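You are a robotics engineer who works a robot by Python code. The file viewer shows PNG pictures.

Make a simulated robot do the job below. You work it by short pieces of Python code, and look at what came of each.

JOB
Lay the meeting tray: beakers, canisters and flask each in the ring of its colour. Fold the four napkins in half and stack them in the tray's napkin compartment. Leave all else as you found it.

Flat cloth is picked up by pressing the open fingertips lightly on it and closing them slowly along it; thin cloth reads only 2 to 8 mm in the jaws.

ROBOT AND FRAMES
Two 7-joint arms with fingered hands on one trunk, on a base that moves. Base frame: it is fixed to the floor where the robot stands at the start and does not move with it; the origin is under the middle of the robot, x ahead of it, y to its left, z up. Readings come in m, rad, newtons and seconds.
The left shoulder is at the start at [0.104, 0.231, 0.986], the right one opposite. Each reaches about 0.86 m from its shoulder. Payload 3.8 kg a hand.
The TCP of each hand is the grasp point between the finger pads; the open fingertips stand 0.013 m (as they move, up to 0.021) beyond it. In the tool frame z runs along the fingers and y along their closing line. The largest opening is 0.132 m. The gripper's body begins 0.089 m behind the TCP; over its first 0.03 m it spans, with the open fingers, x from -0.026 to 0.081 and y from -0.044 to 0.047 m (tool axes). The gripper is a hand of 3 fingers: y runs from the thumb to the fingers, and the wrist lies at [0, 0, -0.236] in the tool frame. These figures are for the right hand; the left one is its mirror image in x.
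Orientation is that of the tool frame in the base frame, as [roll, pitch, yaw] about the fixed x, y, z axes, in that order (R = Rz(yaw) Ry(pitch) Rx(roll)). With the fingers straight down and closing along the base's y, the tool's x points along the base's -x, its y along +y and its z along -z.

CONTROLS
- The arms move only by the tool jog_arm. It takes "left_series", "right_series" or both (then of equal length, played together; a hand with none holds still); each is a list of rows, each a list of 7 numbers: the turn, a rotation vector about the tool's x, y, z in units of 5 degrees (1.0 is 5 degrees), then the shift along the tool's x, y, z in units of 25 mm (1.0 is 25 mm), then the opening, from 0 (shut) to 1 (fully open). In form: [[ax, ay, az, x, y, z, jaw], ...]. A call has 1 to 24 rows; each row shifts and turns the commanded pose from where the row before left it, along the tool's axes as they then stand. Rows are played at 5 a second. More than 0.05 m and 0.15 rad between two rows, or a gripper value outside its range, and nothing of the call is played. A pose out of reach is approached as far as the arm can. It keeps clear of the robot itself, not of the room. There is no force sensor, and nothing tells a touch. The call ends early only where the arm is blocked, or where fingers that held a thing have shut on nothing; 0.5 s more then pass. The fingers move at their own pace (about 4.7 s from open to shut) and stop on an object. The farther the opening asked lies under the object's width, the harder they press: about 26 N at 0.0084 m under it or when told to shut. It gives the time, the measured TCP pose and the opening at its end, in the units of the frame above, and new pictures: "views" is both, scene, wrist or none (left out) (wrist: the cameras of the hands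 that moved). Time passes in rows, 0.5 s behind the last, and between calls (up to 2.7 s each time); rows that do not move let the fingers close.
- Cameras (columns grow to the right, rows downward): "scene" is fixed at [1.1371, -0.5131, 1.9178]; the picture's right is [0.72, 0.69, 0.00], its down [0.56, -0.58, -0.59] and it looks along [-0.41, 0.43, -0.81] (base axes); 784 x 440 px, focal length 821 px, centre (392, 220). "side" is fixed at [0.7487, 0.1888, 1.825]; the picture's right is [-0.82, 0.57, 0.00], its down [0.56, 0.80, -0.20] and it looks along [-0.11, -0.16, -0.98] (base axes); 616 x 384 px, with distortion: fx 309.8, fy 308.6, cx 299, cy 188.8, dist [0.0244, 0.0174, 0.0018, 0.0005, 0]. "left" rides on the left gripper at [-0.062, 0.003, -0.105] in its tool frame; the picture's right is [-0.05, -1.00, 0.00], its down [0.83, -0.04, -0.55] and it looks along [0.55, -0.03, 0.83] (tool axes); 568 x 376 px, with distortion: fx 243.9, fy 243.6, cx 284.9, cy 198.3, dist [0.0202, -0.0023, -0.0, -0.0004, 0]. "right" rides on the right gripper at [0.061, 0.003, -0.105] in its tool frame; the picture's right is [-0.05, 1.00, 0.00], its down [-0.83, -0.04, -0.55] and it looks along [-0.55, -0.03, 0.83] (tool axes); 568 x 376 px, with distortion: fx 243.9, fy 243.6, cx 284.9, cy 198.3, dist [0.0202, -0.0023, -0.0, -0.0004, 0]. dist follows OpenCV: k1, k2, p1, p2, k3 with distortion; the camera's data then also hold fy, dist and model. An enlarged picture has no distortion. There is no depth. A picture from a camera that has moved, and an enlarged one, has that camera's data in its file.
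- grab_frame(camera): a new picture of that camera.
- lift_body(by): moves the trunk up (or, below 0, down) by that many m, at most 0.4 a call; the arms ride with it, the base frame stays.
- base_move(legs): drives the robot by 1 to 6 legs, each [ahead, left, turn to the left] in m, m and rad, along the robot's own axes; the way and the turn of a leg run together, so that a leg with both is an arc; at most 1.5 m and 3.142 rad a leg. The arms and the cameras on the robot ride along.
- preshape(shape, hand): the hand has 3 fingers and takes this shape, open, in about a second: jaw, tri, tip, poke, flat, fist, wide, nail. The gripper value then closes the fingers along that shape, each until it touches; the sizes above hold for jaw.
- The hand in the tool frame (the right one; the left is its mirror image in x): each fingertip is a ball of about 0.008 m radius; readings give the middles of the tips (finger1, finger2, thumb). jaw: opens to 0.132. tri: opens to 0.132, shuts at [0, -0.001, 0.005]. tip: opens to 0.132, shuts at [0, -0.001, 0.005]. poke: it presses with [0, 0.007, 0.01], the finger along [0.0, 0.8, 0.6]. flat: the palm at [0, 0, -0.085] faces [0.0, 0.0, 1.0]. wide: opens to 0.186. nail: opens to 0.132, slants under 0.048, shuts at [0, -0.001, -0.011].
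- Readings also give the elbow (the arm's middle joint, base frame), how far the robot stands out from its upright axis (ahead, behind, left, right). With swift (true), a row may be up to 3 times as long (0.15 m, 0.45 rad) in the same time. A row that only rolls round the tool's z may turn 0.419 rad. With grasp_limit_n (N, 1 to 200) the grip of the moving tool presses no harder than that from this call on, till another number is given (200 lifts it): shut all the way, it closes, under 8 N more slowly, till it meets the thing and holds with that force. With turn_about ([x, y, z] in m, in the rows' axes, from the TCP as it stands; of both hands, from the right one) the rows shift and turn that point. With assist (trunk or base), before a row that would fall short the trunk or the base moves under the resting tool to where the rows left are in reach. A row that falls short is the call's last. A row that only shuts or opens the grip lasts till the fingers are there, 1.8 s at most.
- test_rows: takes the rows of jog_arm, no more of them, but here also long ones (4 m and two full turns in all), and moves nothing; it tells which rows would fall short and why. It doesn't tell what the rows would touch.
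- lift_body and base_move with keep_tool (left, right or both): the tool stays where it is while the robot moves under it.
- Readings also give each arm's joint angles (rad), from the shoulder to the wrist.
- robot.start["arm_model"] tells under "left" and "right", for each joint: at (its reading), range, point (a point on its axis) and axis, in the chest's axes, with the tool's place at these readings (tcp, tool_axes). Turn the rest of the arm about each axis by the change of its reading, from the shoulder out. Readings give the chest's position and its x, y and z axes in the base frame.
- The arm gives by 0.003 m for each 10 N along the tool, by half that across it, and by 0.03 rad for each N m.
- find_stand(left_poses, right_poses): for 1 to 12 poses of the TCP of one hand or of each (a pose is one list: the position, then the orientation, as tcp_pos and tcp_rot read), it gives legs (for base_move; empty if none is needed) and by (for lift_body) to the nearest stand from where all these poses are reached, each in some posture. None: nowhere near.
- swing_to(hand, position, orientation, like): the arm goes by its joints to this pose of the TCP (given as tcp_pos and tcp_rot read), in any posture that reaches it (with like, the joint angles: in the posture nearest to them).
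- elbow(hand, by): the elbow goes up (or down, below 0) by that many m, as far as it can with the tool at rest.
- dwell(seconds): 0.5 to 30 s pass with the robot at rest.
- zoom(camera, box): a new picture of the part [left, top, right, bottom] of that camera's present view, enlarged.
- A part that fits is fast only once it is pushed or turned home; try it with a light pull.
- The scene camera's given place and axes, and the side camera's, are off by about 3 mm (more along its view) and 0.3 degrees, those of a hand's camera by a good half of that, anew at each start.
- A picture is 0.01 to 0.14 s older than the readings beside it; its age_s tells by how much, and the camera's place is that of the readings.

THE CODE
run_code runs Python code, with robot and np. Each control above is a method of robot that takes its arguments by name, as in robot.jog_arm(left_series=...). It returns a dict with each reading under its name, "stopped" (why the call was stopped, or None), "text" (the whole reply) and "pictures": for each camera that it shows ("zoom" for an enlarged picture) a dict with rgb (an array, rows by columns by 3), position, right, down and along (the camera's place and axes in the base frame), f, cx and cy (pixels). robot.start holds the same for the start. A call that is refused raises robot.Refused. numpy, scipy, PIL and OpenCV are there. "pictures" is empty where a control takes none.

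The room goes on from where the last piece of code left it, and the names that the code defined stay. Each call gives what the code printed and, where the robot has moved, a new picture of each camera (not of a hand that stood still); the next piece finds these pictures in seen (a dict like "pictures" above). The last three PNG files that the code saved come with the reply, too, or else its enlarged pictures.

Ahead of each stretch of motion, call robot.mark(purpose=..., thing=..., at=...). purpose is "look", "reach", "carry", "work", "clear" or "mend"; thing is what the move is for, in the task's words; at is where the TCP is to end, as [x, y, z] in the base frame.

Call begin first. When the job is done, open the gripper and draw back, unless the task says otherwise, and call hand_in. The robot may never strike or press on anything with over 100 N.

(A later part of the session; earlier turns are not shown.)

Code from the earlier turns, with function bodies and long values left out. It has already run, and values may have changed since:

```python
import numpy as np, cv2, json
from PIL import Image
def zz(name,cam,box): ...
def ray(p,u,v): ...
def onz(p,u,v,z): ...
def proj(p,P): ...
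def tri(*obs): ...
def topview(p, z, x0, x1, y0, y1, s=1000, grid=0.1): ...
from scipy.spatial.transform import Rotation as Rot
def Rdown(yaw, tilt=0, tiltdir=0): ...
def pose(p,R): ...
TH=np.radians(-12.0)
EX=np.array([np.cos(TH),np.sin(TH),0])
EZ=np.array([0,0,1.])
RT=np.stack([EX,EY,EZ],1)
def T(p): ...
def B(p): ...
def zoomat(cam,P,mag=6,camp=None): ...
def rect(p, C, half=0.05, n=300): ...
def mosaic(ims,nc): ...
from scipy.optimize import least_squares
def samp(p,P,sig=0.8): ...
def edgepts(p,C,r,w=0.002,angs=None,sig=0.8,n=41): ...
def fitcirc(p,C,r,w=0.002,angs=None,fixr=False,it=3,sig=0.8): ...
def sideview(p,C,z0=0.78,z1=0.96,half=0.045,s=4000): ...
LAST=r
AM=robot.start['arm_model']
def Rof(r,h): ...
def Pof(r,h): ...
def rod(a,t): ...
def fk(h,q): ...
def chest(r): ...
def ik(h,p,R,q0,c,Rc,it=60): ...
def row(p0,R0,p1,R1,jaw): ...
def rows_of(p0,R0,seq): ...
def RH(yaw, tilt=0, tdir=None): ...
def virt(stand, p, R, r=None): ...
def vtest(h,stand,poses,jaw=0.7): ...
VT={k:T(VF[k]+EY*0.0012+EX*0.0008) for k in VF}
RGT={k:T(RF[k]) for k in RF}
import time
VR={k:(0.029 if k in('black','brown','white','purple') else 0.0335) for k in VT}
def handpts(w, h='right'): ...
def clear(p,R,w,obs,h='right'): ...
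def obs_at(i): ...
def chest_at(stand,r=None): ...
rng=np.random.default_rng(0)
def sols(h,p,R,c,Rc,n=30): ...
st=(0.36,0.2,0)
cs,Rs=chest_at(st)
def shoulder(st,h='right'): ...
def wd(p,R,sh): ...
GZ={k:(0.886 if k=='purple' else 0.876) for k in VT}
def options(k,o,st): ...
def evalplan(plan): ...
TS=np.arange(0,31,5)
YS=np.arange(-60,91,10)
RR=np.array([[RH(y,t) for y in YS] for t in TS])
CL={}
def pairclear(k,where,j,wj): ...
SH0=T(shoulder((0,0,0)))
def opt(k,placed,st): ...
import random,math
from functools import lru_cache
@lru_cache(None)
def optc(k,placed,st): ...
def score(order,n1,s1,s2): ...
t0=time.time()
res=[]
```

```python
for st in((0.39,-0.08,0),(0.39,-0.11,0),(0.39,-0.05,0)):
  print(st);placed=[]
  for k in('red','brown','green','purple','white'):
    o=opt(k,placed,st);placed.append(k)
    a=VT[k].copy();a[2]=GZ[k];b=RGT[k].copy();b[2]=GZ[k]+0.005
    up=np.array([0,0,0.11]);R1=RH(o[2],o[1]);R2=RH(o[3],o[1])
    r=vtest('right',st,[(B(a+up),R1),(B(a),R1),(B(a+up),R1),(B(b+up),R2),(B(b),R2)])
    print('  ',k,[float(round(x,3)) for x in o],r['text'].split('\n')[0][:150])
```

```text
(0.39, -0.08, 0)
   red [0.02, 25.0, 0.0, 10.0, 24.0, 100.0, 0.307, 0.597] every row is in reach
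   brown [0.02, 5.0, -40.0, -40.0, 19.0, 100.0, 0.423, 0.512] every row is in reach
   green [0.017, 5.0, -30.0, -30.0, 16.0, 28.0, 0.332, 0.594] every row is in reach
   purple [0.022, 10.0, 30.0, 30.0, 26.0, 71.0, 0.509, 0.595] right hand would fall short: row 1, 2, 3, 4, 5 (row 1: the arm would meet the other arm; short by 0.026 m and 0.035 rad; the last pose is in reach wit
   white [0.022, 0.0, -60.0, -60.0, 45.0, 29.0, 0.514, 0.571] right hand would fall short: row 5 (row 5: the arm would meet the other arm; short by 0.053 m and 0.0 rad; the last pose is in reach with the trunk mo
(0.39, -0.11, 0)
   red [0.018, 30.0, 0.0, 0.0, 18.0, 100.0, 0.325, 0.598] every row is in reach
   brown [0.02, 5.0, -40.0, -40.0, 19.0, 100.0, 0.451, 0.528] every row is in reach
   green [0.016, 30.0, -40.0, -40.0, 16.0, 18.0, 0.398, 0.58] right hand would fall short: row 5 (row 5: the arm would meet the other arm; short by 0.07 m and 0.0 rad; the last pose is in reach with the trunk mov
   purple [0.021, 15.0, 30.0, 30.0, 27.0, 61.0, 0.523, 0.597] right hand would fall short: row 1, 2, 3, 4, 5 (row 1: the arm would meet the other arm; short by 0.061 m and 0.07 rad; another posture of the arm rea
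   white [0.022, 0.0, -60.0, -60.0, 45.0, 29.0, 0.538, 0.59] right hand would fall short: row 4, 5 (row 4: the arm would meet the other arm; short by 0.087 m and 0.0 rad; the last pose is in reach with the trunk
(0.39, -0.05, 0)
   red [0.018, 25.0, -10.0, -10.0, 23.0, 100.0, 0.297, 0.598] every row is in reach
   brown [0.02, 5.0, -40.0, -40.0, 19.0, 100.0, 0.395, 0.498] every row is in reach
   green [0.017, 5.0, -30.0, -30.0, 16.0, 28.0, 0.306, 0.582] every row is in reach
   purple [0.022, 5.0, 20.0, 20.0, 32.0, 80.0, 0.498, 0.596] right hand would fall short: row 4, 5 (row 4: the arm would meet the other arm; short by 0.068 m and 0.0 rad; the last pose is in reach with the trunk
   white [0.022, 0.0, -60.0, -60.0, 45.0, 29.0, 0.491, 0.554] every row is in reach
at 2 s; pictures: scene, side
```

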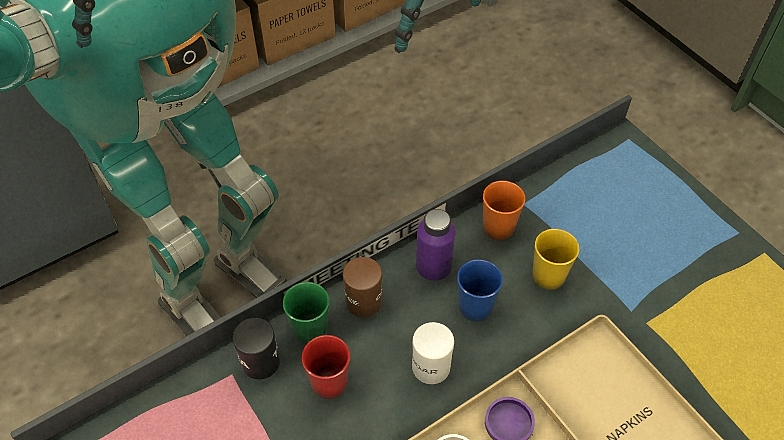

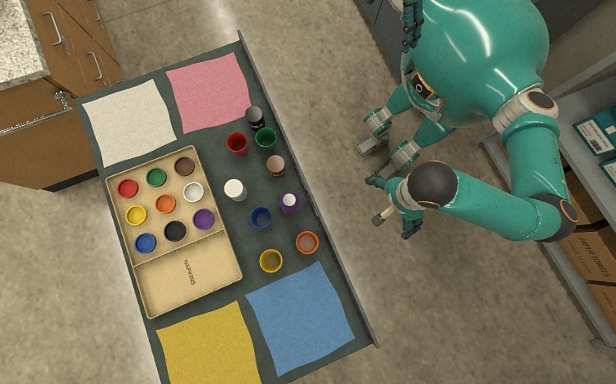

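```python
def hires(cam,mag=3,box=None):
    base=robot.grab_frame(camera=cam)['pictures'][cam];H,W=base['rgb'].shape[:2]
    l,t,r,b=box or (0,0,W,H)
    l=max(l,0);t=max(t,0);r=min(r,W);b=min(b,H)
    w=W/mag;h=H/mag
    nx=int(np.ceil((r-l-w)/(w*0.9)-1e-6))+1 if r-l>w else 1;ny=int(np.ceil((b-t-h)/(h*0.9)-1e-6))+1 if b-t>h else 1
    xs=np.linspace(l,r-w,nx) if nx>1 else [min(max((l+r-w)/2,0),W-w)];ys=np.linspace(t,b-h,ny) if ny>1 else [min(max((t+b-h)/2,0),H-h)]
    tiles=[robot.zoom(camera=cam,box=[float(x),float(y),float(x+w),float(y+h)])['pictures']['zoom'] for y in ys for x in xs]
    f=tiles[0]['f']
    x0=min(-p['cx']/p['f'] for p in tiles);x1=max((p['rgb'].shape[1]-1-p['cx'])/p['f'] for p in tiles)
    y0=min(-p['cy']/p['f'] for p in tiles);y1=max((p['rgb'].shape[0]-1-p['cy'])/p['f'] for p in tiles)
    Wn=int((x1-x0)*f)+1;Hn=int((y1-y0)*f)+1;acc=np.zeros((Hn,Wn,3),np.float32);wt=np.zeros((Hn,Wn),np.float32)
    for p in tiles:
        s=f/p['f'];M=np.array([[s,0,-x0*f-s*p['cx']],[0,s,-y0*f-s*p['cy']]])
        hh,ww=p['rgb'].shape[:2];m=np.minimum.outer(np.minimum(np.arange(hh),np.arange(hh)[::-1]),np.minimum(np.arange(ww),np.arange(ww)[::-1])).astype(np.float32)+0.01
        acc+=cv2.warpAffine(p['rgb'].astype(np.float32)*m[...,None],M,(Wn,Hn));wt+=cv2.warpAffine(m,M,(Wn,Hn))
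    out={k:np.array(tiles[0][k],float) for k in('position','right','down','along')}
    out.update(f=f,cx=-x0*f,cy=-y0*f,rgb=np.clip(acc/np.maximum(wt,1e-6)[...,None],0,255).astype(np.uint8))
    return out
def save(name,im,maxw=1400):
    im=im['rgb'] if isinstance(im,dict) else im
    if max(im.shape[:2])>maxw:
        s=maxw/max(im.shape[:2]);im=cv2.resize(im,None,fx=s,fy=s,interpolation=cv2.INTER_AREA)
    Image.fromarray(im).save(name+'.png')
t0=time.time()
HS0=hires('side',5,(60,20,400,384));HC0=hires('scene',3,(0,80,784,440));HR0=hires('right',5,(80,170,480,376))
print(time.time()-t0,HS0['rgb'].shape,HC0['rgb'].shape)
def ttop(p,z,x0,x1,y0,y1,s=1000,grid=0.1):
    W=int((y1-y0)*s);H=int((x1-x0)*s)
    uu,vv=np.meshgrid(np.arange(W),np.arange(H))
    P=np.stack([x1-vv/s,y1-uu/s,np.full(uu.shape,z)],-1).reshape(-1,3)@RT.T
    q=proj(p,P).reshape(H,W,2).astype(np.float32)
    behind=((P-p['position'])@p['along']<0.01).reshape(H,W);q[behind]=-100
    im=cv2.remap(p['rgb'],q[...,0],q[...,1],cv2.INTER_LINEAR).copy()
    if grid:
        ov=im.copy()
        for x in np.arange(np.ceil(x0/grid)*grid,x1,grid):
            v=int(round((x1-x)*s));cv2.line(ov,(0,v),(W,v),(255,255,255),1);cv2.putText(im,'%.2f'%x,(2,v-2),0,0.4,(255,255,0),1);cv2.putText(ov,'%.2f'%x,(2,v-2),0,0.4,(255,255,0),1)
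        for y in np.arange(np.ceil(y0/grid)*grid,y1,grid):
            u=int(round((y1-y)*s));cv2.line(ov,(u,0),(u,H),(255,255,255),1);cv2.putText(im,'%.2f'%y,(u+2,12),0,0.4,(255,255,0),1);cv2.putText(ov,'%.2f'%y,(u+2,12),0,0.4,(255,255,0),1)
        im=cv2.addWeighted(im,0.65,ov,0.35,0)
    return im
save('t1',ttop(HS0,0.81,0.55,1.25,-0.5,0.72,1100));save('t2',HR0)
```

```text
17.50429344177246 (1808, 1685, 3) (1079, 2351, 3)
at 2 s; pictures: t1.png, t2.png
```

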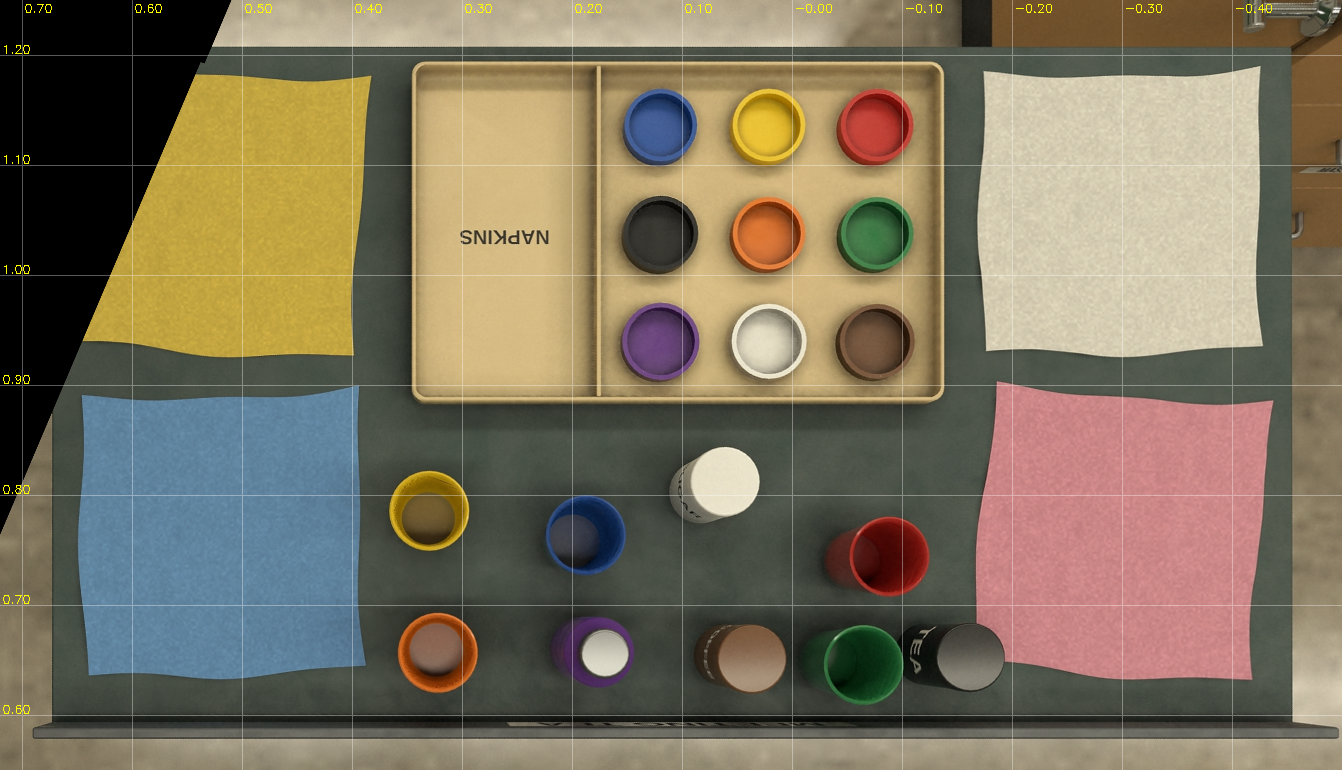

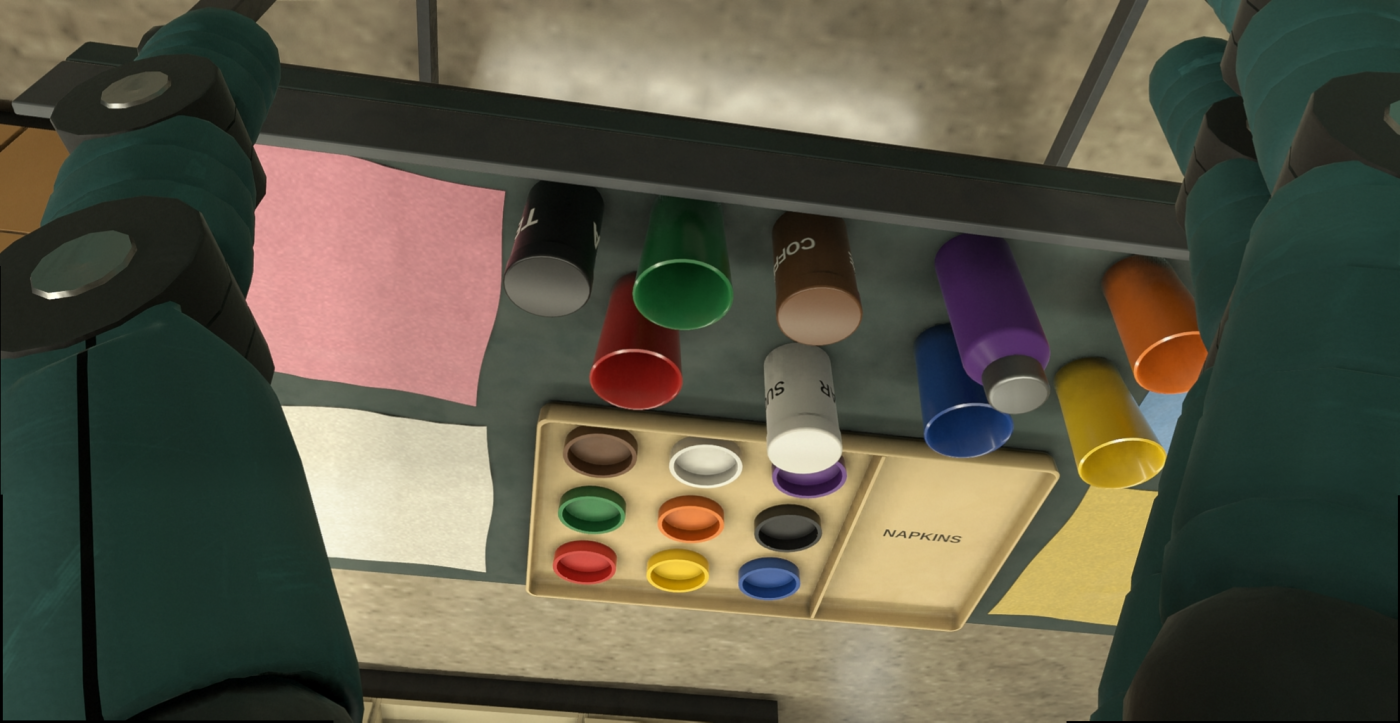

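```python
def leg_to(st,r=None):
    r=r or LAST;x,y,hd=r['robot x, y, heading'];ps=B([st[0],st[1],0]);th=TH+np.radians(st[2])-hd
    th=(th+np.pi)%(2*np.pi)-np.pi
    d=Rot.from_euler('z',-hd).as_matrix()[:2,:2]@(ps[:2]-[x,y])
    V=np.eye(2) if abs(th)<1e-6 else np.array([[np.sin(th),-(1-np.cos(th))],[1-np.cos(th),np.sin(th)]])/th
    a=np.linalg.solve(V,d);return [float(a[0]),float(a[1]),float(th)]
def stand(r=None):
    r=r or LAST;x,y,hd=r['robot x, y, heading'];p=T([x,y,0]);return (round(float(p[0]),4),round(float(p[1]),4),round(float(np.degrees(hd-TH)),2))
lg=leg_to((0.39,-0.08,0));print(lg)
r=robot.base_move(legs=[lg]);LAST=r;print(r['text']);print(stand())
```

```text
[0.38607178283768384, -0.1225375689196755, -0.21043951023931973]
time_s: 5.2
left_tcp_pos: [0.9271, -0.0615, 1.1137]
left_tcp_rot: [-3.138, -0.001, 2.929]
left_opening: 0.1319
left_shape: jaw
left_fingertips: [[-0.0121, 0.0739, 0.0054], [0.012, 0.0742, 0.0054], [0.0002, -0.0749, 0.0031]]
left_joint angles: [2.379, 1.171, -1.222, 1.395, -1.21, 2.011, -0.71]
left_elbow: [0.7769, 0.1589, 1.2139]
right_tcp_pos: [0.6148, -0.3371, 1.1933]
right_tcp_rot: [-3.142, -0.007, 2.923]
right_opening: 0.1319
right_shape: jaw
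right_fingertips: [[0.0124, 0.0741, 0.0053], [-0.0124, 0.074, 0.0051], [-0.0001, -0.0743, 0.0045]]
right_joint angles: [2.663, 1.124, -0.97, 1.887, 2.508, -2.011, 0.147]
right_elbow: [0.5789, -0.5941, 1.281]
trunk travel left (down, up): [-0.365, 0.116]
robot x, y, heading: [0.3683, -0.1626, -0.213]
stands out: [0.61, 0.28, 0.47, 0.45]
chest position: [0.4113, -0.1722, 1.0643]
chest axes: [[0.865, -0.187, -0.4657], [0.2114, 0.9774, 0.0003], [0.4551, -0.0987, 0.8849]]
(0.3941, -0.0825, -0.2)
at 5 s; pictures: scene, right, left, side
```

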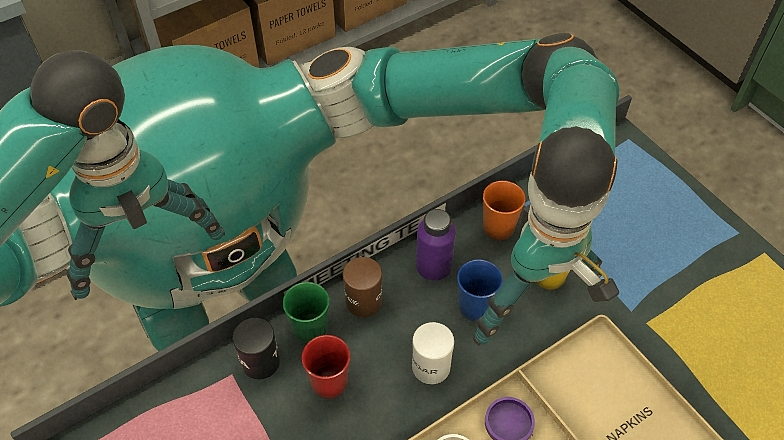

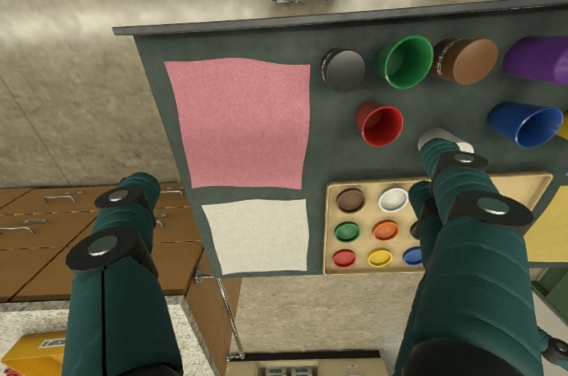

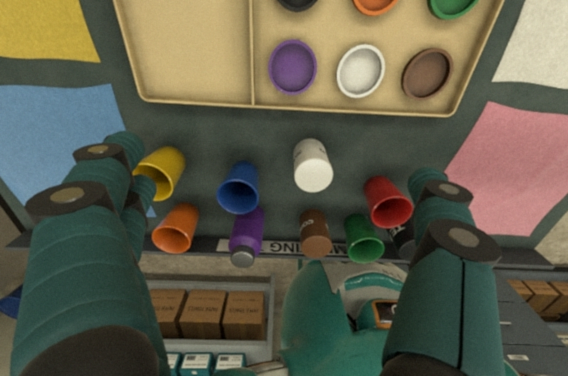

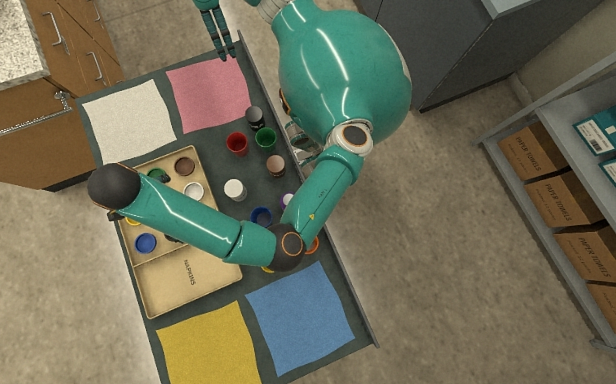

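```python
HL1=hires('left',3,(100,0,500,290));HR1=hires('right',4,(150,20,568,290))
def dcam(p,d):
    q=dict(p);R=Rot.from_rotvec(d[3:6]).as_matrix()
    q['position']=np.array(p['position'])+d[:3]
    for k in('right','down','along'):q[k]=R@p[k]
    return q
def prep(p,sig=1.0):
    if '_I' not in p:
        I=np.sqrt(p['rgb'].astype(np.float32)+8);p['_I']=cv2.GaussianBlur(I,(0,0),sig)
        h=cv2.cvtColor(cv2.GaussianBlur(p['rgb'],(0,0),1.5),cv2.COLOR_RGB2HSV)
        m=((h[...,0]>72)&(h[...,0]<98)&(h[...,1]>85)).astype(np.uint8)
        m=cv2.morphologyEx(m,cv2.MORPH_OPEN,np.ones((9,9),np.uint8))
        m|=(p['rgb'].max(-1)==0).astype(np.uint8)
        p['_M']=cv2.dilate(m,np.ones((11,11),np.uint8))
    return p
def findedge(p,q,n,w):
    s=np.linspace(-w,w,int(2*w*2)+1) if w>2 else np.linspace(-w,w,11)
    X=(q[:,None,:]+n[:,None,:]*s[None,:,None]).astype(np.float32)
    A=cv2.remap(p['_I'],X[...,0]+n[:,None,0].astype(np.float32)*0.7,X[...,1]+n[:,None,1].astype(np.float32)*0.7,cv2.INTER_LINEAR)
    Bm=cv2.remap(p['_I'],X[...,0]-n[:,None,0].astype(np.float32)*0.7,X[...,1]-n[:,None,1].astype(np.float32)*0.7,cv2.INTER_LINEAR)
    G=np.linalg.norm(A-Bm,axis=-1);G2=G*(1-0.3*(s/w)**2)
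    j=G2.argmax(1);i=np.arange(len(j));jj=np.clip(j,1,len(s)-2)
    a,b,c=G[i,jj-1],G[i,jj],G[i,jj+1];off=np.clip(0.5*(a-c)/np.minimum(a-2*b+c,-1e-6),-1,1)
    sv=s[jj]+off*(s[1]-s[0]);H,W=p['_I'].shape[:2]
    ok=(j>0)&(j<len(s)-1)&(b>0.22)&(q[:,0]>w+2)&(q[:,0]<W-w-3)&(q[:,1]>w+2)&(q[:,1]<H-w-3)
    qi=np.clip(q.astype(int),0,[W-1,H-1]);ok&=p['_M'][qi[:,1],qi[:,0]]==0
    return q+n*sv[:,None],ok
ANG=np.radians(np.arange(0,360,5.0))
def circ(C,r,ax=EZ,a=ANG):
    e1=EX-ax*(EX@ax);e1=e1/np.linalg.norm(e1);e2=np.cross(ax,e1)
    D=np.cos(a)[:,None]*e1+np.sin(a)[:,None]*e2
    return C+r*D,np.cross(ax,D)
def occluded(P,o,solids):
    # solids: (base centre, axis, height, r0, r1)
    m=np.zeros(len(P),bool)
    for C,ax,h,r0,r1 in solids:
        z0=(P-C)@ax;z1=(o-C)@ax
        for z in np.linspace(0,h,14):
            t=(z-z0)/(z1-z0);X=P+(o-P)*t[:,None]-C-ax*z
            m|=(t>0.002)&(np.linalg.norm(X,axis=1)<r0+(r1-r0)*z/h)
    return m
def fit(model,x0,prior,ws,free=None,fs=0.00025):
    # model(x,vis)-> list of (cam, points, tangents, visible)
    x=np.array(x0,float);free=np.arange(len(x)) if free is None else np.array(free)
    for w in ws:
        M=[]
        for cam,P,Tn,vis in model(x,True):
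            q=proj(cam,P);t=proj(cam,P+Tn*1e-4)-q;t/=np.linalg.norm(t,axis=1)[:,None]+1e-12;n=np.stack([t[:,1],-t[:,0]],1)
            dep=(P-cam['position'])@cam['along'];sc=np.maximum(dep,0.02)/cam['f']
            m,ok=findedge(cam,q,n,float(np.clip(w/np.median(sc),2.0,70)))
            ok&=vis&(dep>0.02);M.append((m[ok],n[ok],sc[ok],ok))
        def res(y):
            xx=x.copy();xx[free]=y;out=[]
            for (cam,P,Tn,vis),(m,n,sc,ok) in zip(model(xx,False),M):
                if ok.any():
                    e=((proj(cam,P[ok])-m)*n).sum(1)*sc/max(fs,w/6)
                    out.append(np.sign(e)*np.sqrt(np.log1p(e*e)))
            return np.concatenate(out+[prior(xx)])
        s=least_squares(res,x[free],x_scale=1e-3,max_nfev=12);x[free]=s.x
    info=[]
    for (cam,P,Tn,vis),(m,n,sc,ok) in zip(model(x,False),M):
        e=((proj(cam,P[ok])-m)*n).sum(1)*sc if ok.any() else np.zeros(0)
        info.append((cam,P,ok,e))
    return x,info
def draw(info,which=None,crop=None):
    im=None
    for cam,P,ok,e in info:
        if which is not None and cam['rgb'] is not which['rgb']: continue
        if im is None: im=cam['rgb'].copy()
        q=proj(cam,P);rad=max(1,int(im.shape[1]/700))
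        for (u,v),ee in zip(q[ok],e): cv2.circle(im,(int(round(u)),int(round(v))),rad,(0,255,0) if abs(ee)<0.0004 else (255,0,255),-1)
    return im
KS=list(VT);GRID={'red':(1,-1),'green':(0,-1),'brown':(-1,-1),'yellow':(1,0),'orange':(0,0),'white':(-1,0),'blue':(1,1),'black':(0,1),'purple':(-1,1)}
TYPE={k:(2 if k=='purple' else 1 if k in('black','brown','white') else 0) for k in KS}
CAMS=[prep(c) for c in(HS0,HC0,HL1,HR1,HR0)]
def ringc(g,k):
    i,j=GRID[k];a=g[3];return B([g[0]+g[4]*(i*np.cos(a)-j*np.sin(a)),g[1]+g[4]*(i*np.sin(a)+j*np.cos(a)),g[2]])
def bmodel(x,vis):
    g=x[:5];ri=x[5:8];th=x[8];zt=x[9:12];rt=x[12:15];v=x[15:33].reshape(9,2);out=[]
    sol={k:(B([v[i,0],v[i,1],0.81]),EZ,zt[TYPE[k]]-0.81,0.031,0.036 if TYPE[k]==0 else 0.031) for i,k in enumerate(KS)}
    for ci,c0 in enumerate(CAMS):
        cam=dcam(c0,x[33+6*ci:39+6*ci]);Ps=[];Ts=[];Vs=[]
        for i,k in enumerate(KS):
            for rr in(ri[TYPE[k]],ri[TYPE[k]]+th):
                P,Tn=circ(ringc(g,k),rr,a=ANG[::2]);Ps.append(P);Ts.append(Tn)
                Vs.append(~occluded(P,cam['position'],sol.values()) if vis else None)
            if TYPE[k]==0:
                P,Tn=circ(B([v[i,0],v[i,1],zt[0]]),rt[0],a=ANG[::2]);Ps.append(P);Ts.append(Tn)
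                Vs.append(~occluded(P,cam['position'],[s for j,s in sol.items() if j!=k]) if vis else None)
        out.append((cam,np.vstack(Ps),np.vstack(Ts),np.concatenate(Vs) if vis else None))
    return out
x0=np.r_[1.0332,0.0261,0.825,0,0.0969,0.0281,0.0291,0.0301,0.0044,0.8935,0.895,0.937,0.0334,0.0285,0.019,np.array([VT[k][:2] for k in KS]).ravel(),np.zeros(30)]
sg=np.r_[np.full(33,0.02),np.tile([.003,.003,.003,.005,.005,.005],5)]
ims=[draw([(cam,P,v,np.zeros(v.sum()))]) for cam,P,_,v in bmodel(x0,True)]
save('t1',ims[2]);save('t2',ims[3])
```

```text
at 5 s; pictures: t1.png, t2.png
```

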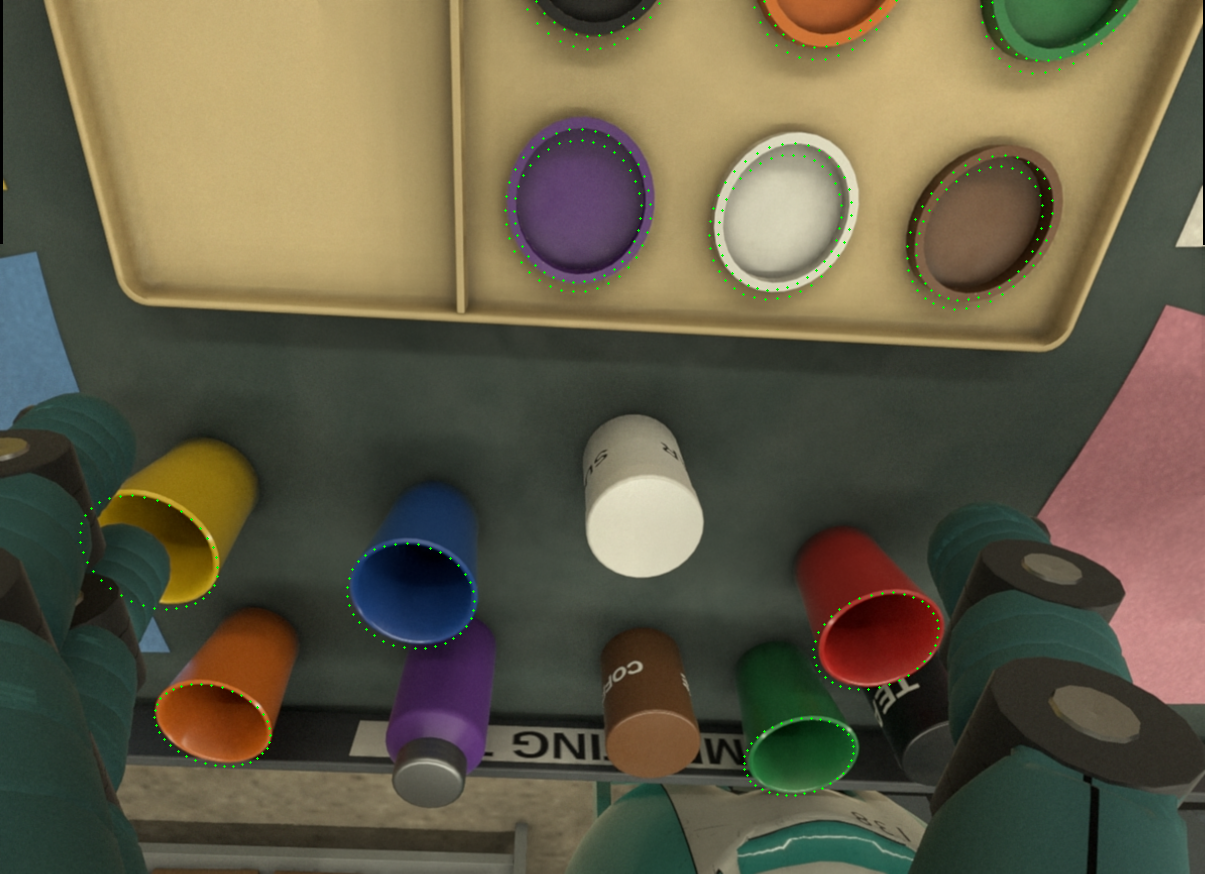

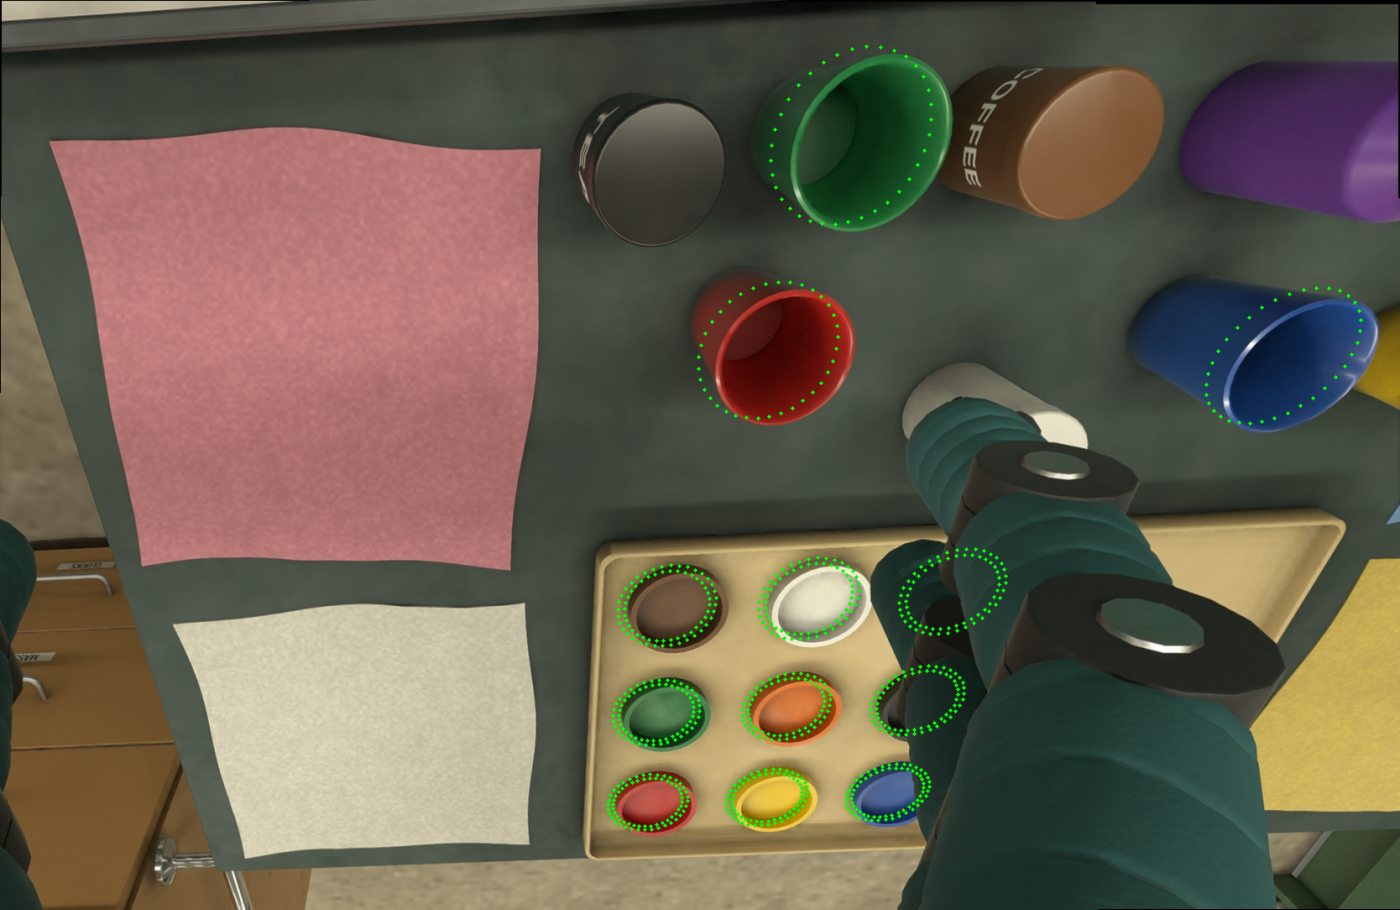

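```python
from scipy.optimize import minimize
def gradmaps(p,sig):
    key='_G%d'%round(sig*2)
    if key not in p:
        I=cv2.GaussianBlur(np.sqrt(p['rgb'].astype(np.float32)+8),(0,0),1.2)
        gx=cv2.Sobel(I,cv2.CV_32F,1,0)/8;gy=cv2.Sobel(I,cv2.CV_32F,0,1)/8
        a=(gx*gx).sum(-1);b=(gx*gy).sum(-1);c=(gy*gy).sum(-1);m=np.sqrt(a+c)+1e-6
        s=np.minimum(m,0.25)/m**2*(p['_M']==0)
        p[key]=cv2.GaussianBlur(np.stack([a*s,b*s,c*s],-1),(0,0),max(sig,0.5))
    return p[key]
def escore(G,q,n):
    g=cv2.remap(G,q[...,0].astype(np.float32),q[...,1].astype(np.float32),cv2.INTER_LINEAR)
    return (g[...,0]*n[:,0]**2+2*g[...,1]*n[:,0]*n[:,1]+g[...,2]*n[:,1]**2-0.3*(g[...,0]+g[...,2])).sum(-1)
def coarse(cam,P,Tn,rngm=0.012,step=0.0012,rot=True,rz=None):
    q=proj(cam,P);H,W=cam['rgb'].shape[:2];k=(q[:,0]>0)&(q[:,0]<W)&(q[:,1]>0)&(q[:,1]<H)&((P-cam['position'])@cam['along']>0.02)
    P=P[k];Tn=Tn[k];q=q[k]
    t=proj(cam,P+Tn*1e-4)-q;t/=np.linalg.norm(t,axis=1)[:,None];n=np.stack([t[:,1],-t[:,0]],1)
    sc=np.median((P-cam['position'])@cam['along'])/cam['f']
    G=gradmaps(cam,0.0007/sc);g=np.arange(-rngm,rngm+1e-6,step);best=(-1e9,None)
    gz=np.arange(-rngm,rngm+1e-6,step*2) if rz is None else rz
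    for dz in gz:
        D=np.stack(np.meshgrid(g,g,[dz]),-1).reshape(-1,3)
        s=escore(G,proj(cam,(P[None]-D[:,None]).reshape(-1,3)).reshape(len(D),len(P),2),n)
        if s.max()>best[0]:best=(s.max(),D[s.argmax()])
    d=np.r_[best[1],0,0,0]
    if rot:
        C=P.mean(0)
        def mk(y):
            R=Rot.from_rotvec(y[3:]*0.004).as_matrix();return np.r_[R@(cam['position']+best[1]-C)+C+y[:3]*0.001-cam['position'],y[3:]*0.004]
        s=minimize(lambda y:-escore(G,proj(dcam(cam,mk(y)),P)[None],n)[0]+0.02*(y[3:]@y[3:]),np.zeros(6),method='Powell',options=dict(xtol=1e-2,ftol=1e-4))
        d=mk(s.x)
    return d
x=x0.copy()
for ci,(cam,P,Tn,v) in enumerate(bmodel(x0,True)):
    if ci==0: continue
    x[33+6*ci:39+6*ci]=coarse(cam,P[v],Tn[v]);print(ci,x[33+6*ci:39+6*ci]*1000)
t0=time.time()
xb,info=fit(bmodel,x,lambda xx:(xx-x0)/sg*2,[0.0018,0.0012,0.001])
print(time.time()-t0)
print(xb[:15]);print(xb[15:33].reshape(9,2)-x0[15:33].reshape(9,2));print(xb[33:].reshape(5,6)*1000)
for cam,P,ok,e in info: print(ok.sum(),np.median(abs(e))*1000,np.mean(abs(e)<0.0004))
save('t1',draw([info[2]]));save('t2',draw([info[3]]))
```

```text
1 [10.2222 -5.3104 -8.9378  5.2578 11.2384  1.0348]
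2 [-2.4255  0.7604 -2.2305  3.4978  3.8513 -0.7264]
3 [-3.3972 -7.4083 -2.1899 -0.6458  3.1953  3.0346]
4 [-5.9426 -3.3311 -1.5234 -0.4879  0.949   1.3169]
9.240074157714844
[ 1.0353  0.0284  0.8326 -0.0038  0.0963  0.028   0.0291  0.0301  0.0042
  0.899   0.895   0.937   0.0331  0.0285  0.019 ]
[[0.     0.    ]
 [0.0032 0.0024]
 [0.0027 0.0026]
 [0.     0.    ]
 [0.     0.    ]
 [0.0036 0.001 ]
 [0.     0.    ]
 [0.0044 0.0007]
 [0.0038 0.0001]]
[[ 3.2421  0.9883  0.8073 -0.41   -2.1549 -3.6049]
 [-0.9159  1.8121 -1.65    1.2172 -0.7703 -0.0279]
 [-0.2525  2.5771  2.0362  1.7202  2.3561 -1.7605]
 [-1.482  -3.6084 -0.8201 -1.5412 -3.379   1.0838]
 [-1.0326 -1.8517 -0.6567 -0.2712 -3.2446  0.9512]]
825 0.060826695911423125 0.9866666666666667
248 0.06611471574532139 0.9556451612903226
443 0.06419066410560902 0.9661399548532731
616 0.055944898426595537 0.9675324675324676
707 0.09334828853767321 0.9504950495049505
at 5 s; pictures: t1.png, t2.png
```

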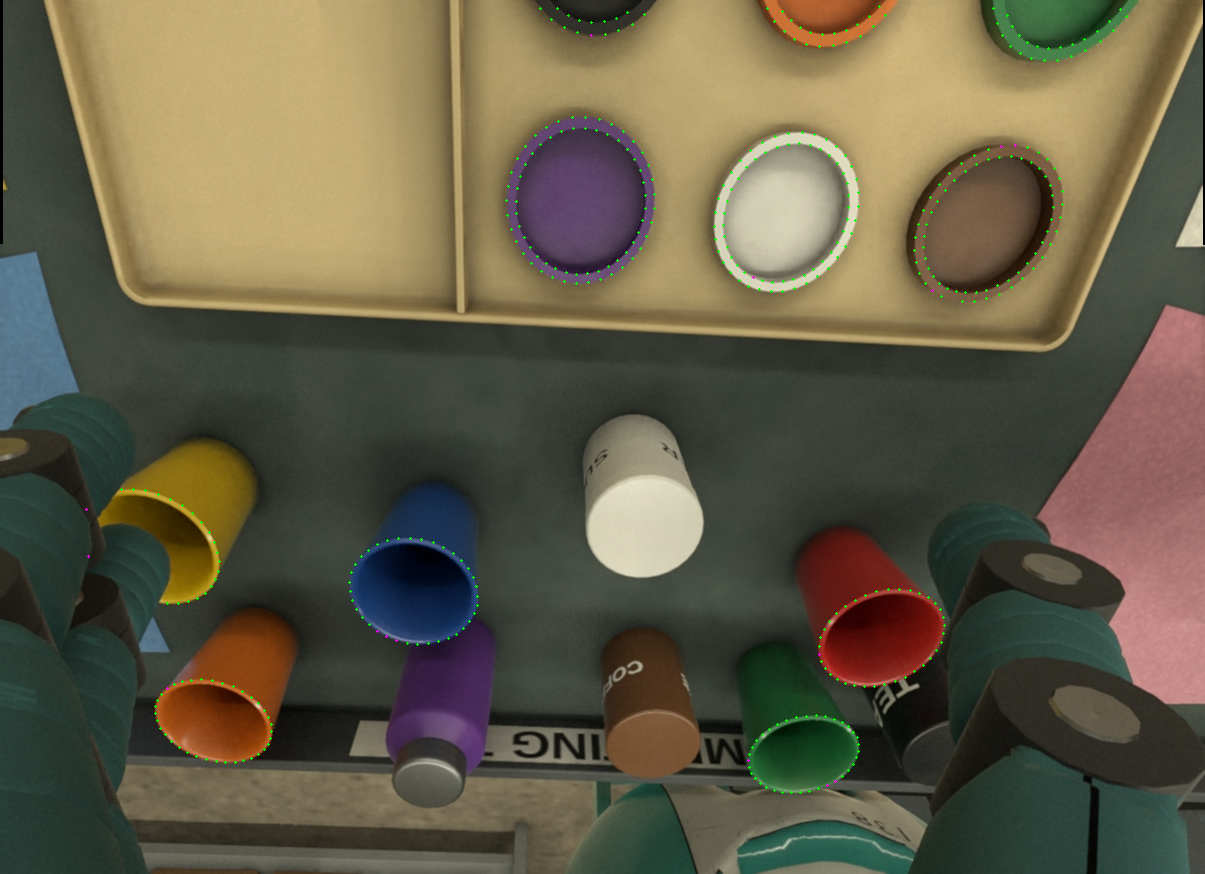

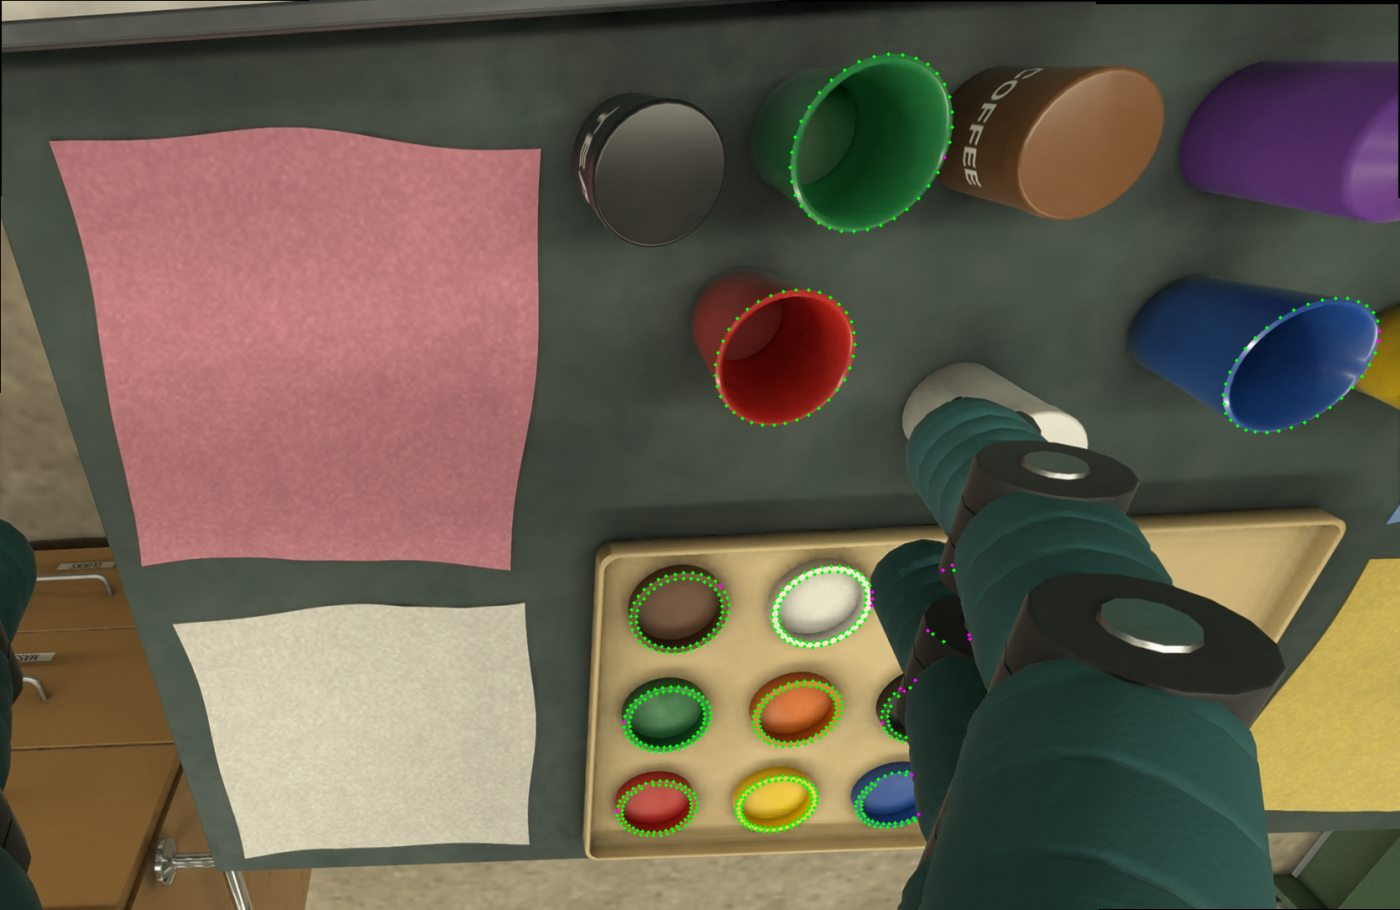

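```python
CC=[dcam(c,xb[33+6*i:39+6*i]) for i,c in enumerate(CAMS)]
DSIDE=xb[33:39].copy();DSCENE=xb[39:45].copy();G0=xb[:5].copy();RI=xb[5:8].copy();RTH=xb[8]
RGT={k:T(ringc(G0,k)) for k in KS}
def corner(cam,P,w=0.008):
    q=proj(cam,P)[0];sc=((P-cam['position'])@cam['along'])/cam['f'];g=cv2.cvtColor(cam['rgb'],cv2.COLOR_RGB2GRAY)
    H,W=g.shape;ww=int(w/sc)+2
    if not(ww+6<q[0]<W-ww-6 and ww+6<q[1]<H-ww-6):return None
    c=np.array([[q]],np.float32);cv2.cornerSubPix(g,c,(ww,ww),(-1,-1),(3,50,0.001));return c[0,0]
for P in([0.9037,-0.1849],[0.9316,-0.1766],[0.8997,0.3949],[0.9268,0.399],[0.8858,-0.4377],[1.1849,-0.1739],[0.6312,-0.4163]):
    P=B([P[0]+0.002,P[1]+0.002,0.812]);obs=[]
    for c in CC:
        q=corner(c,P)
        if q is not None and c['_M'][int(q[1]),int(q[0])]==0: obs.append((c,*q))
    X,e=tri(*obs);print(T(X),e)
# ring bottoms
def rb(x,vis):
    out=[]
    for cam in CC:
        Ps=[];Ts=[];Vs=[]
        for k in KS:
            C=ringc(G0,k);C[2]=x[0];P,Tn=circ(C,RI[TYPE[k]]+RTH,a=ANG[::2]);d=cam['position']-P;n=(P-C)/np.linalg.norm(P-C,axis=1)[:,None]
            Ps.append(P);Ts.append(Tn);Vs.append((d*n).sum(1)/d[:,2]>0.25)
        out.append((cam,np.vstack(Ps),np.vstack(Ts),np.concatenate(Vs)))
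    return out
xr,info=fit(rb,[0.819],lambda x:np.zeros(1),[0.002,0.001]);print('ring bottom',xr,[(ok.sum(),round(np.median(abs(e))*1000,2)) for c,P,ok,e in info if ok.any()])
def rb2(x,vis):
    out=[]
    for cam in CC:
        Ps=[];Ts=[];Vs=[]
        for k in KS:
            C=ringc(G0,k);C[2]=x[0];P,Tn=circ(C,RI[TYPE[k]],a=ANG[::2]);d=cam['position']-P;n=(P-C)/np.linalg.norm(P-C,axis=1)[:,None]
            Ps.append(P);Ts.append(Tn);Vs.append((d*n).sum(1)/d[:,2]<-0.25)
        out.append((cam,np.vstack(Ps),np.vstack(Ts),np.concatenate(Vs)))
    return out
xr,info=fit(rb2,[0.819],lambda x:np.zeros(1),[0.002,0.001]);print('ring floor',xr,[(ok.sum(),round(np.median(abs(e))*1000,2)) for c,P,ok,e in info if ok.any()])
def crop(cam,P,m=0.06,n=420):
    q=proj(cam,P)[0];sc=((P-cam['position'])@cam['along'])/cam['f'];s=n/(2*m/sc)
    return cv2.warpAffine(cam['rgb'],np.array([[s,0,n/2-s*q[0]],[0,s,n/2-s*q[1]]]),(n,n),flags=cv2.INTER_CUBIC)
ims=[]
for k in('white','brown','purple','blue'):
    C=B([VT[k][0]+0.003,VT[k][1]+0.001,0.86]);z=zoomat('left',C,4,camp=LAST['pictures']['scene'] if False else seen['left']);ims.append(z['rgb'][:,96:472])
save('t1',np.hstack(ims),1600)
```

```text
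[ 0.9057 -0.1816  0.8175] [0.0003, 0.0001, 0.0001, 0.0001]
[ 0.9329 -0.1721  0.8176] [0.0003, 0.0002, 0.0001, 0.0001]
[0.9035 0.3968 0.8127] [0.0025, 0.0009, 0.0007, 0.0017]
[0.9314 0.3987 0.818 ] [0.0003, 0.0002, 0.0005, 0.0006]
[ 0.8879 -0.4314  0.8177] [0.0002, 0.0002]
[ 1.185  -0.1703  0.82  ] [0.0007, 0.0013, 0.0013]
[ 0.6348 -0.4239  0.7986] [0.001, 0.0047, 0.0038]
ring bottom [0.8218] [(np.int64(90), np.float64(0.06)), (np.int64(2), np.float64(0.13)), (np.int64(14), np.float64(0.14)), (np.int64(107), np.float64(0.06)), (np.int64(128), np.float64(0.09))]
ring floor [0.8218] [(np.int64(107), np.float64(0.07)), (np.int64(11), np.float64(0.08)), (np.int64(27), np.float64(0.14)), (np.int64(107), np.float64(0.1)), (np.int64(143), np.float64(0.1))]
at 5 s; pictures: t1.png
```

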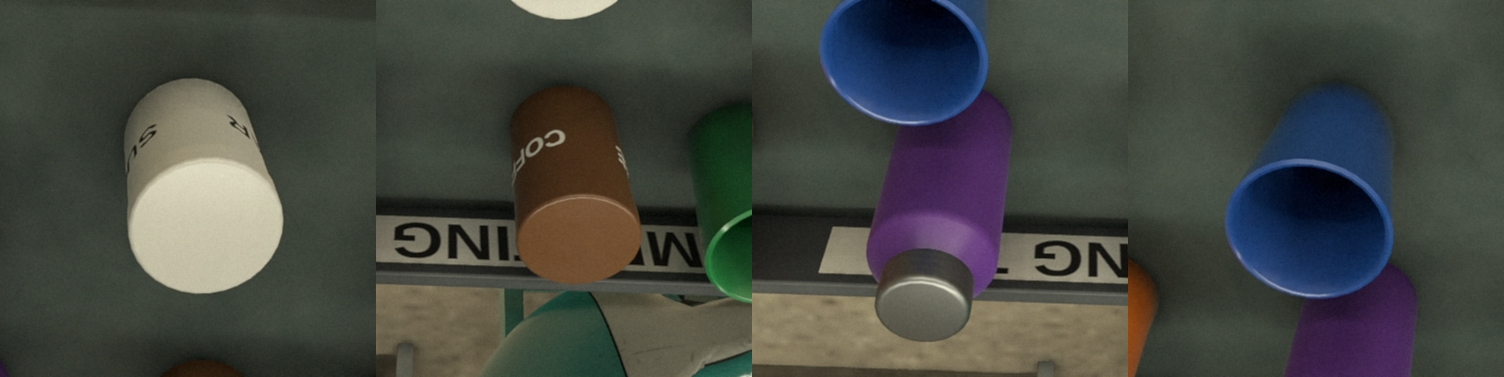

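```python
# shape: r0 (base), r1 (upper body), zb (height of r1), rho0, Rt (outer radius of top edge), H, rho1
SHAPE={0:[0.0255,0.032,0.075,0.002,0.0333,0.084,0.0014],1:[0.0275,0.0275,0.06,0.002,0.0285,0.085,0.002],2:[0.029,0.029,0.085,0.003,0.019,0.127,0.003]}
def vmodel(cam,C,ax,sh,typ,na=ANG,nz=16):
    r0,r1,zb,q0,Rt,H,q1=sh;o=cam['position'];Ps=[];Ts=[];Vs=[]
    k=(r1-r0)/zb
    def torus(z,R,rho,sign):
        c,Tn=circ(C+ax*z,R,ax,na);D=np.cross(Tn,ax);v=o-c;L=np.linalg.norm(v,axis=1);v=v/L[:,None]
        a=(D*v).sum(1);b=v@ax;m=np.hypot(a,b);n=sign*(b[:,None]*D-a[:,None]*ax)/m[:,None]
        return c+rho*n,Tn,a/np.maximum(b,1e-3)
    P,Tn,s=torus(q0,r0-q0+k*q0,q0,1);Ps.append(P);Ts.append(Tn);Vs.append(s>k+0.03)
    P,Tn,s=torus(H-q1,Rt-q1,q1,1);Ps.append(P);Ts.append(Tn);Vs.append((s<0.05) if typ!=2 else (s<-0.1))
    if typ==0:
        P,Tn,s=torus(H-q1,Rt-q1,q1,-1);Ps.append(P);Ts.append(Tn);Vs.append(s>0.0)
    w=o-C;h=w@ax;u=w-h*ax;d=np.linalg.norm(u);u=u/d;e=np.cross(ax,u)
    cs=(r0+k*h)/d;okk=cs<0.97;cs=min(cs,0.97);sn=np.sqrt(1-cs*cs);zz_=np.linspace(0.005,zb-0.004,nz)
    for sg in(1,-1):
        D=u*cs+sg*e*sn;P=C+zz_[:,None]*ax+(r0+k*zz_)[:,None]*D
        Ps.append(P);Ts.append(np.tile(ax+k*D,(nz,1)))
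        t=(H-q1-zz_)/(h-zz_);X=P+(o-P)*t[:,None]-C-ax*(H-q1)
        Vs.append((np.linalg.norm(X,axis=1)>Rt+0.0003)&okk)
    return np.vstack(Ps),np.vstack(Ts),np.concatenate(Vs)
def solid(k,c,z=0.816): return (B([c[0],c[1],z]),EZ,SHAPE[TYPE[k]][5]-(0.012 if k=='purple' else 0),SHAPE[TYPE[k]][0]+0.002,0.036 if TYPE[k]==0 else 0.031)
V0={k:(xb[15:33].reshape(9,2)[i] if TYPE[k]==0 else VT[k][:2]+[0.0033,0.0016]) for i,k in enumerate(KS)}
def smodel(x,vis):
    out=[]
    for cam in CC:
        Ps=[];Ts=[];Vs=[]
        for i,k in enumerate(KS):
            P,Tn,v=vmodel(cam,B([x[22+2*i],x[23+2*i],x[21]]),EZ,x[7*TYPE[k]:7*TYPE[k]+7],TYPE[k],ANG[::2],10)
            if vis:
                v=v&~occluded(P,cam['position'],[solid(j,V0[j]) for j in KS if j!=k])
                Pt=P@RT;ot=T(cam['position'])
                if ot[0]<0.59:
                    t=(0.59-Pt[:,0])/(ot[0]-Pt[:,0]);v&=Pt[:,2]+t*(ot[2]-Pt[:,2])>0.868
            Ps.append(P);Ts.append(Tn);Vs.append(v)
        out.append((cam,np.vstack(Ps),np.vstack(Ts),np.concatenate(Vs)))
    return out
xs0=np.r_[SHAPE[0],SHAPE[1],SHAPE[2],0.816,np.array([V0[k] for k in KS]).ravel()]
free=[i for i in range(len(xs0)) if i not in(2,9,16)]
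sgs=np.full(len(xs0),0.003);sgs[21]=0.001
xs,info=fit(smodel,xs0,lambda x:(x-xs0)/sgs,[0.003,0.002,0.0012,0.001],free)
print((xs[:21].reshape(3,7)*1000).round(2),xs[21]);print({k:xs[22+2*i:24+2*i] for i,k in enumerate(KS)})
print([(ok.sum(),round(np.median(abs(e))*1000,2)) for c,P,ok,e in info])
save('t1',draw([info[2]])[400:,50:1000]);save('t2',draw([info[1]])[200:1000,600:1800])
```

```text
[[ 25.46  32.25  75.    -0.64  33.17  82.88   1.6 ]
 [ 28.03  27.98  60.     0.86  28.73  83.22   2.24]
 [ 28.89  29.03  85.     1.05  18.   125.03   0.01]] 0.8170598706133331
{'black': array([ 0.6596, -0.1164]), 'green': array([ 0.6538, -0.0277]), 'red': array([ 0.7438, -0.0494]), 'brown': array([0.6589, 0.0652]), 'white': array([0.8065, 0.0867]), 'blue': array([0.7624, 0.2024]), 'purple': array([0.6654, 0.1939]), 'orange': array([0.665 , 0.3258]), 'yellow': array([0.7831, 0.3324])}
[(np.int64(455), np.float64(0.12)), (np.int64(559), np.float64(0.12)), (np.int64(513), np.float64(0.18)), (np.int64(337), np.float64(0.11)), (np.int64(480), np.float64(0.17))]
at 5 s; pictures: t1.png, t2.png
```

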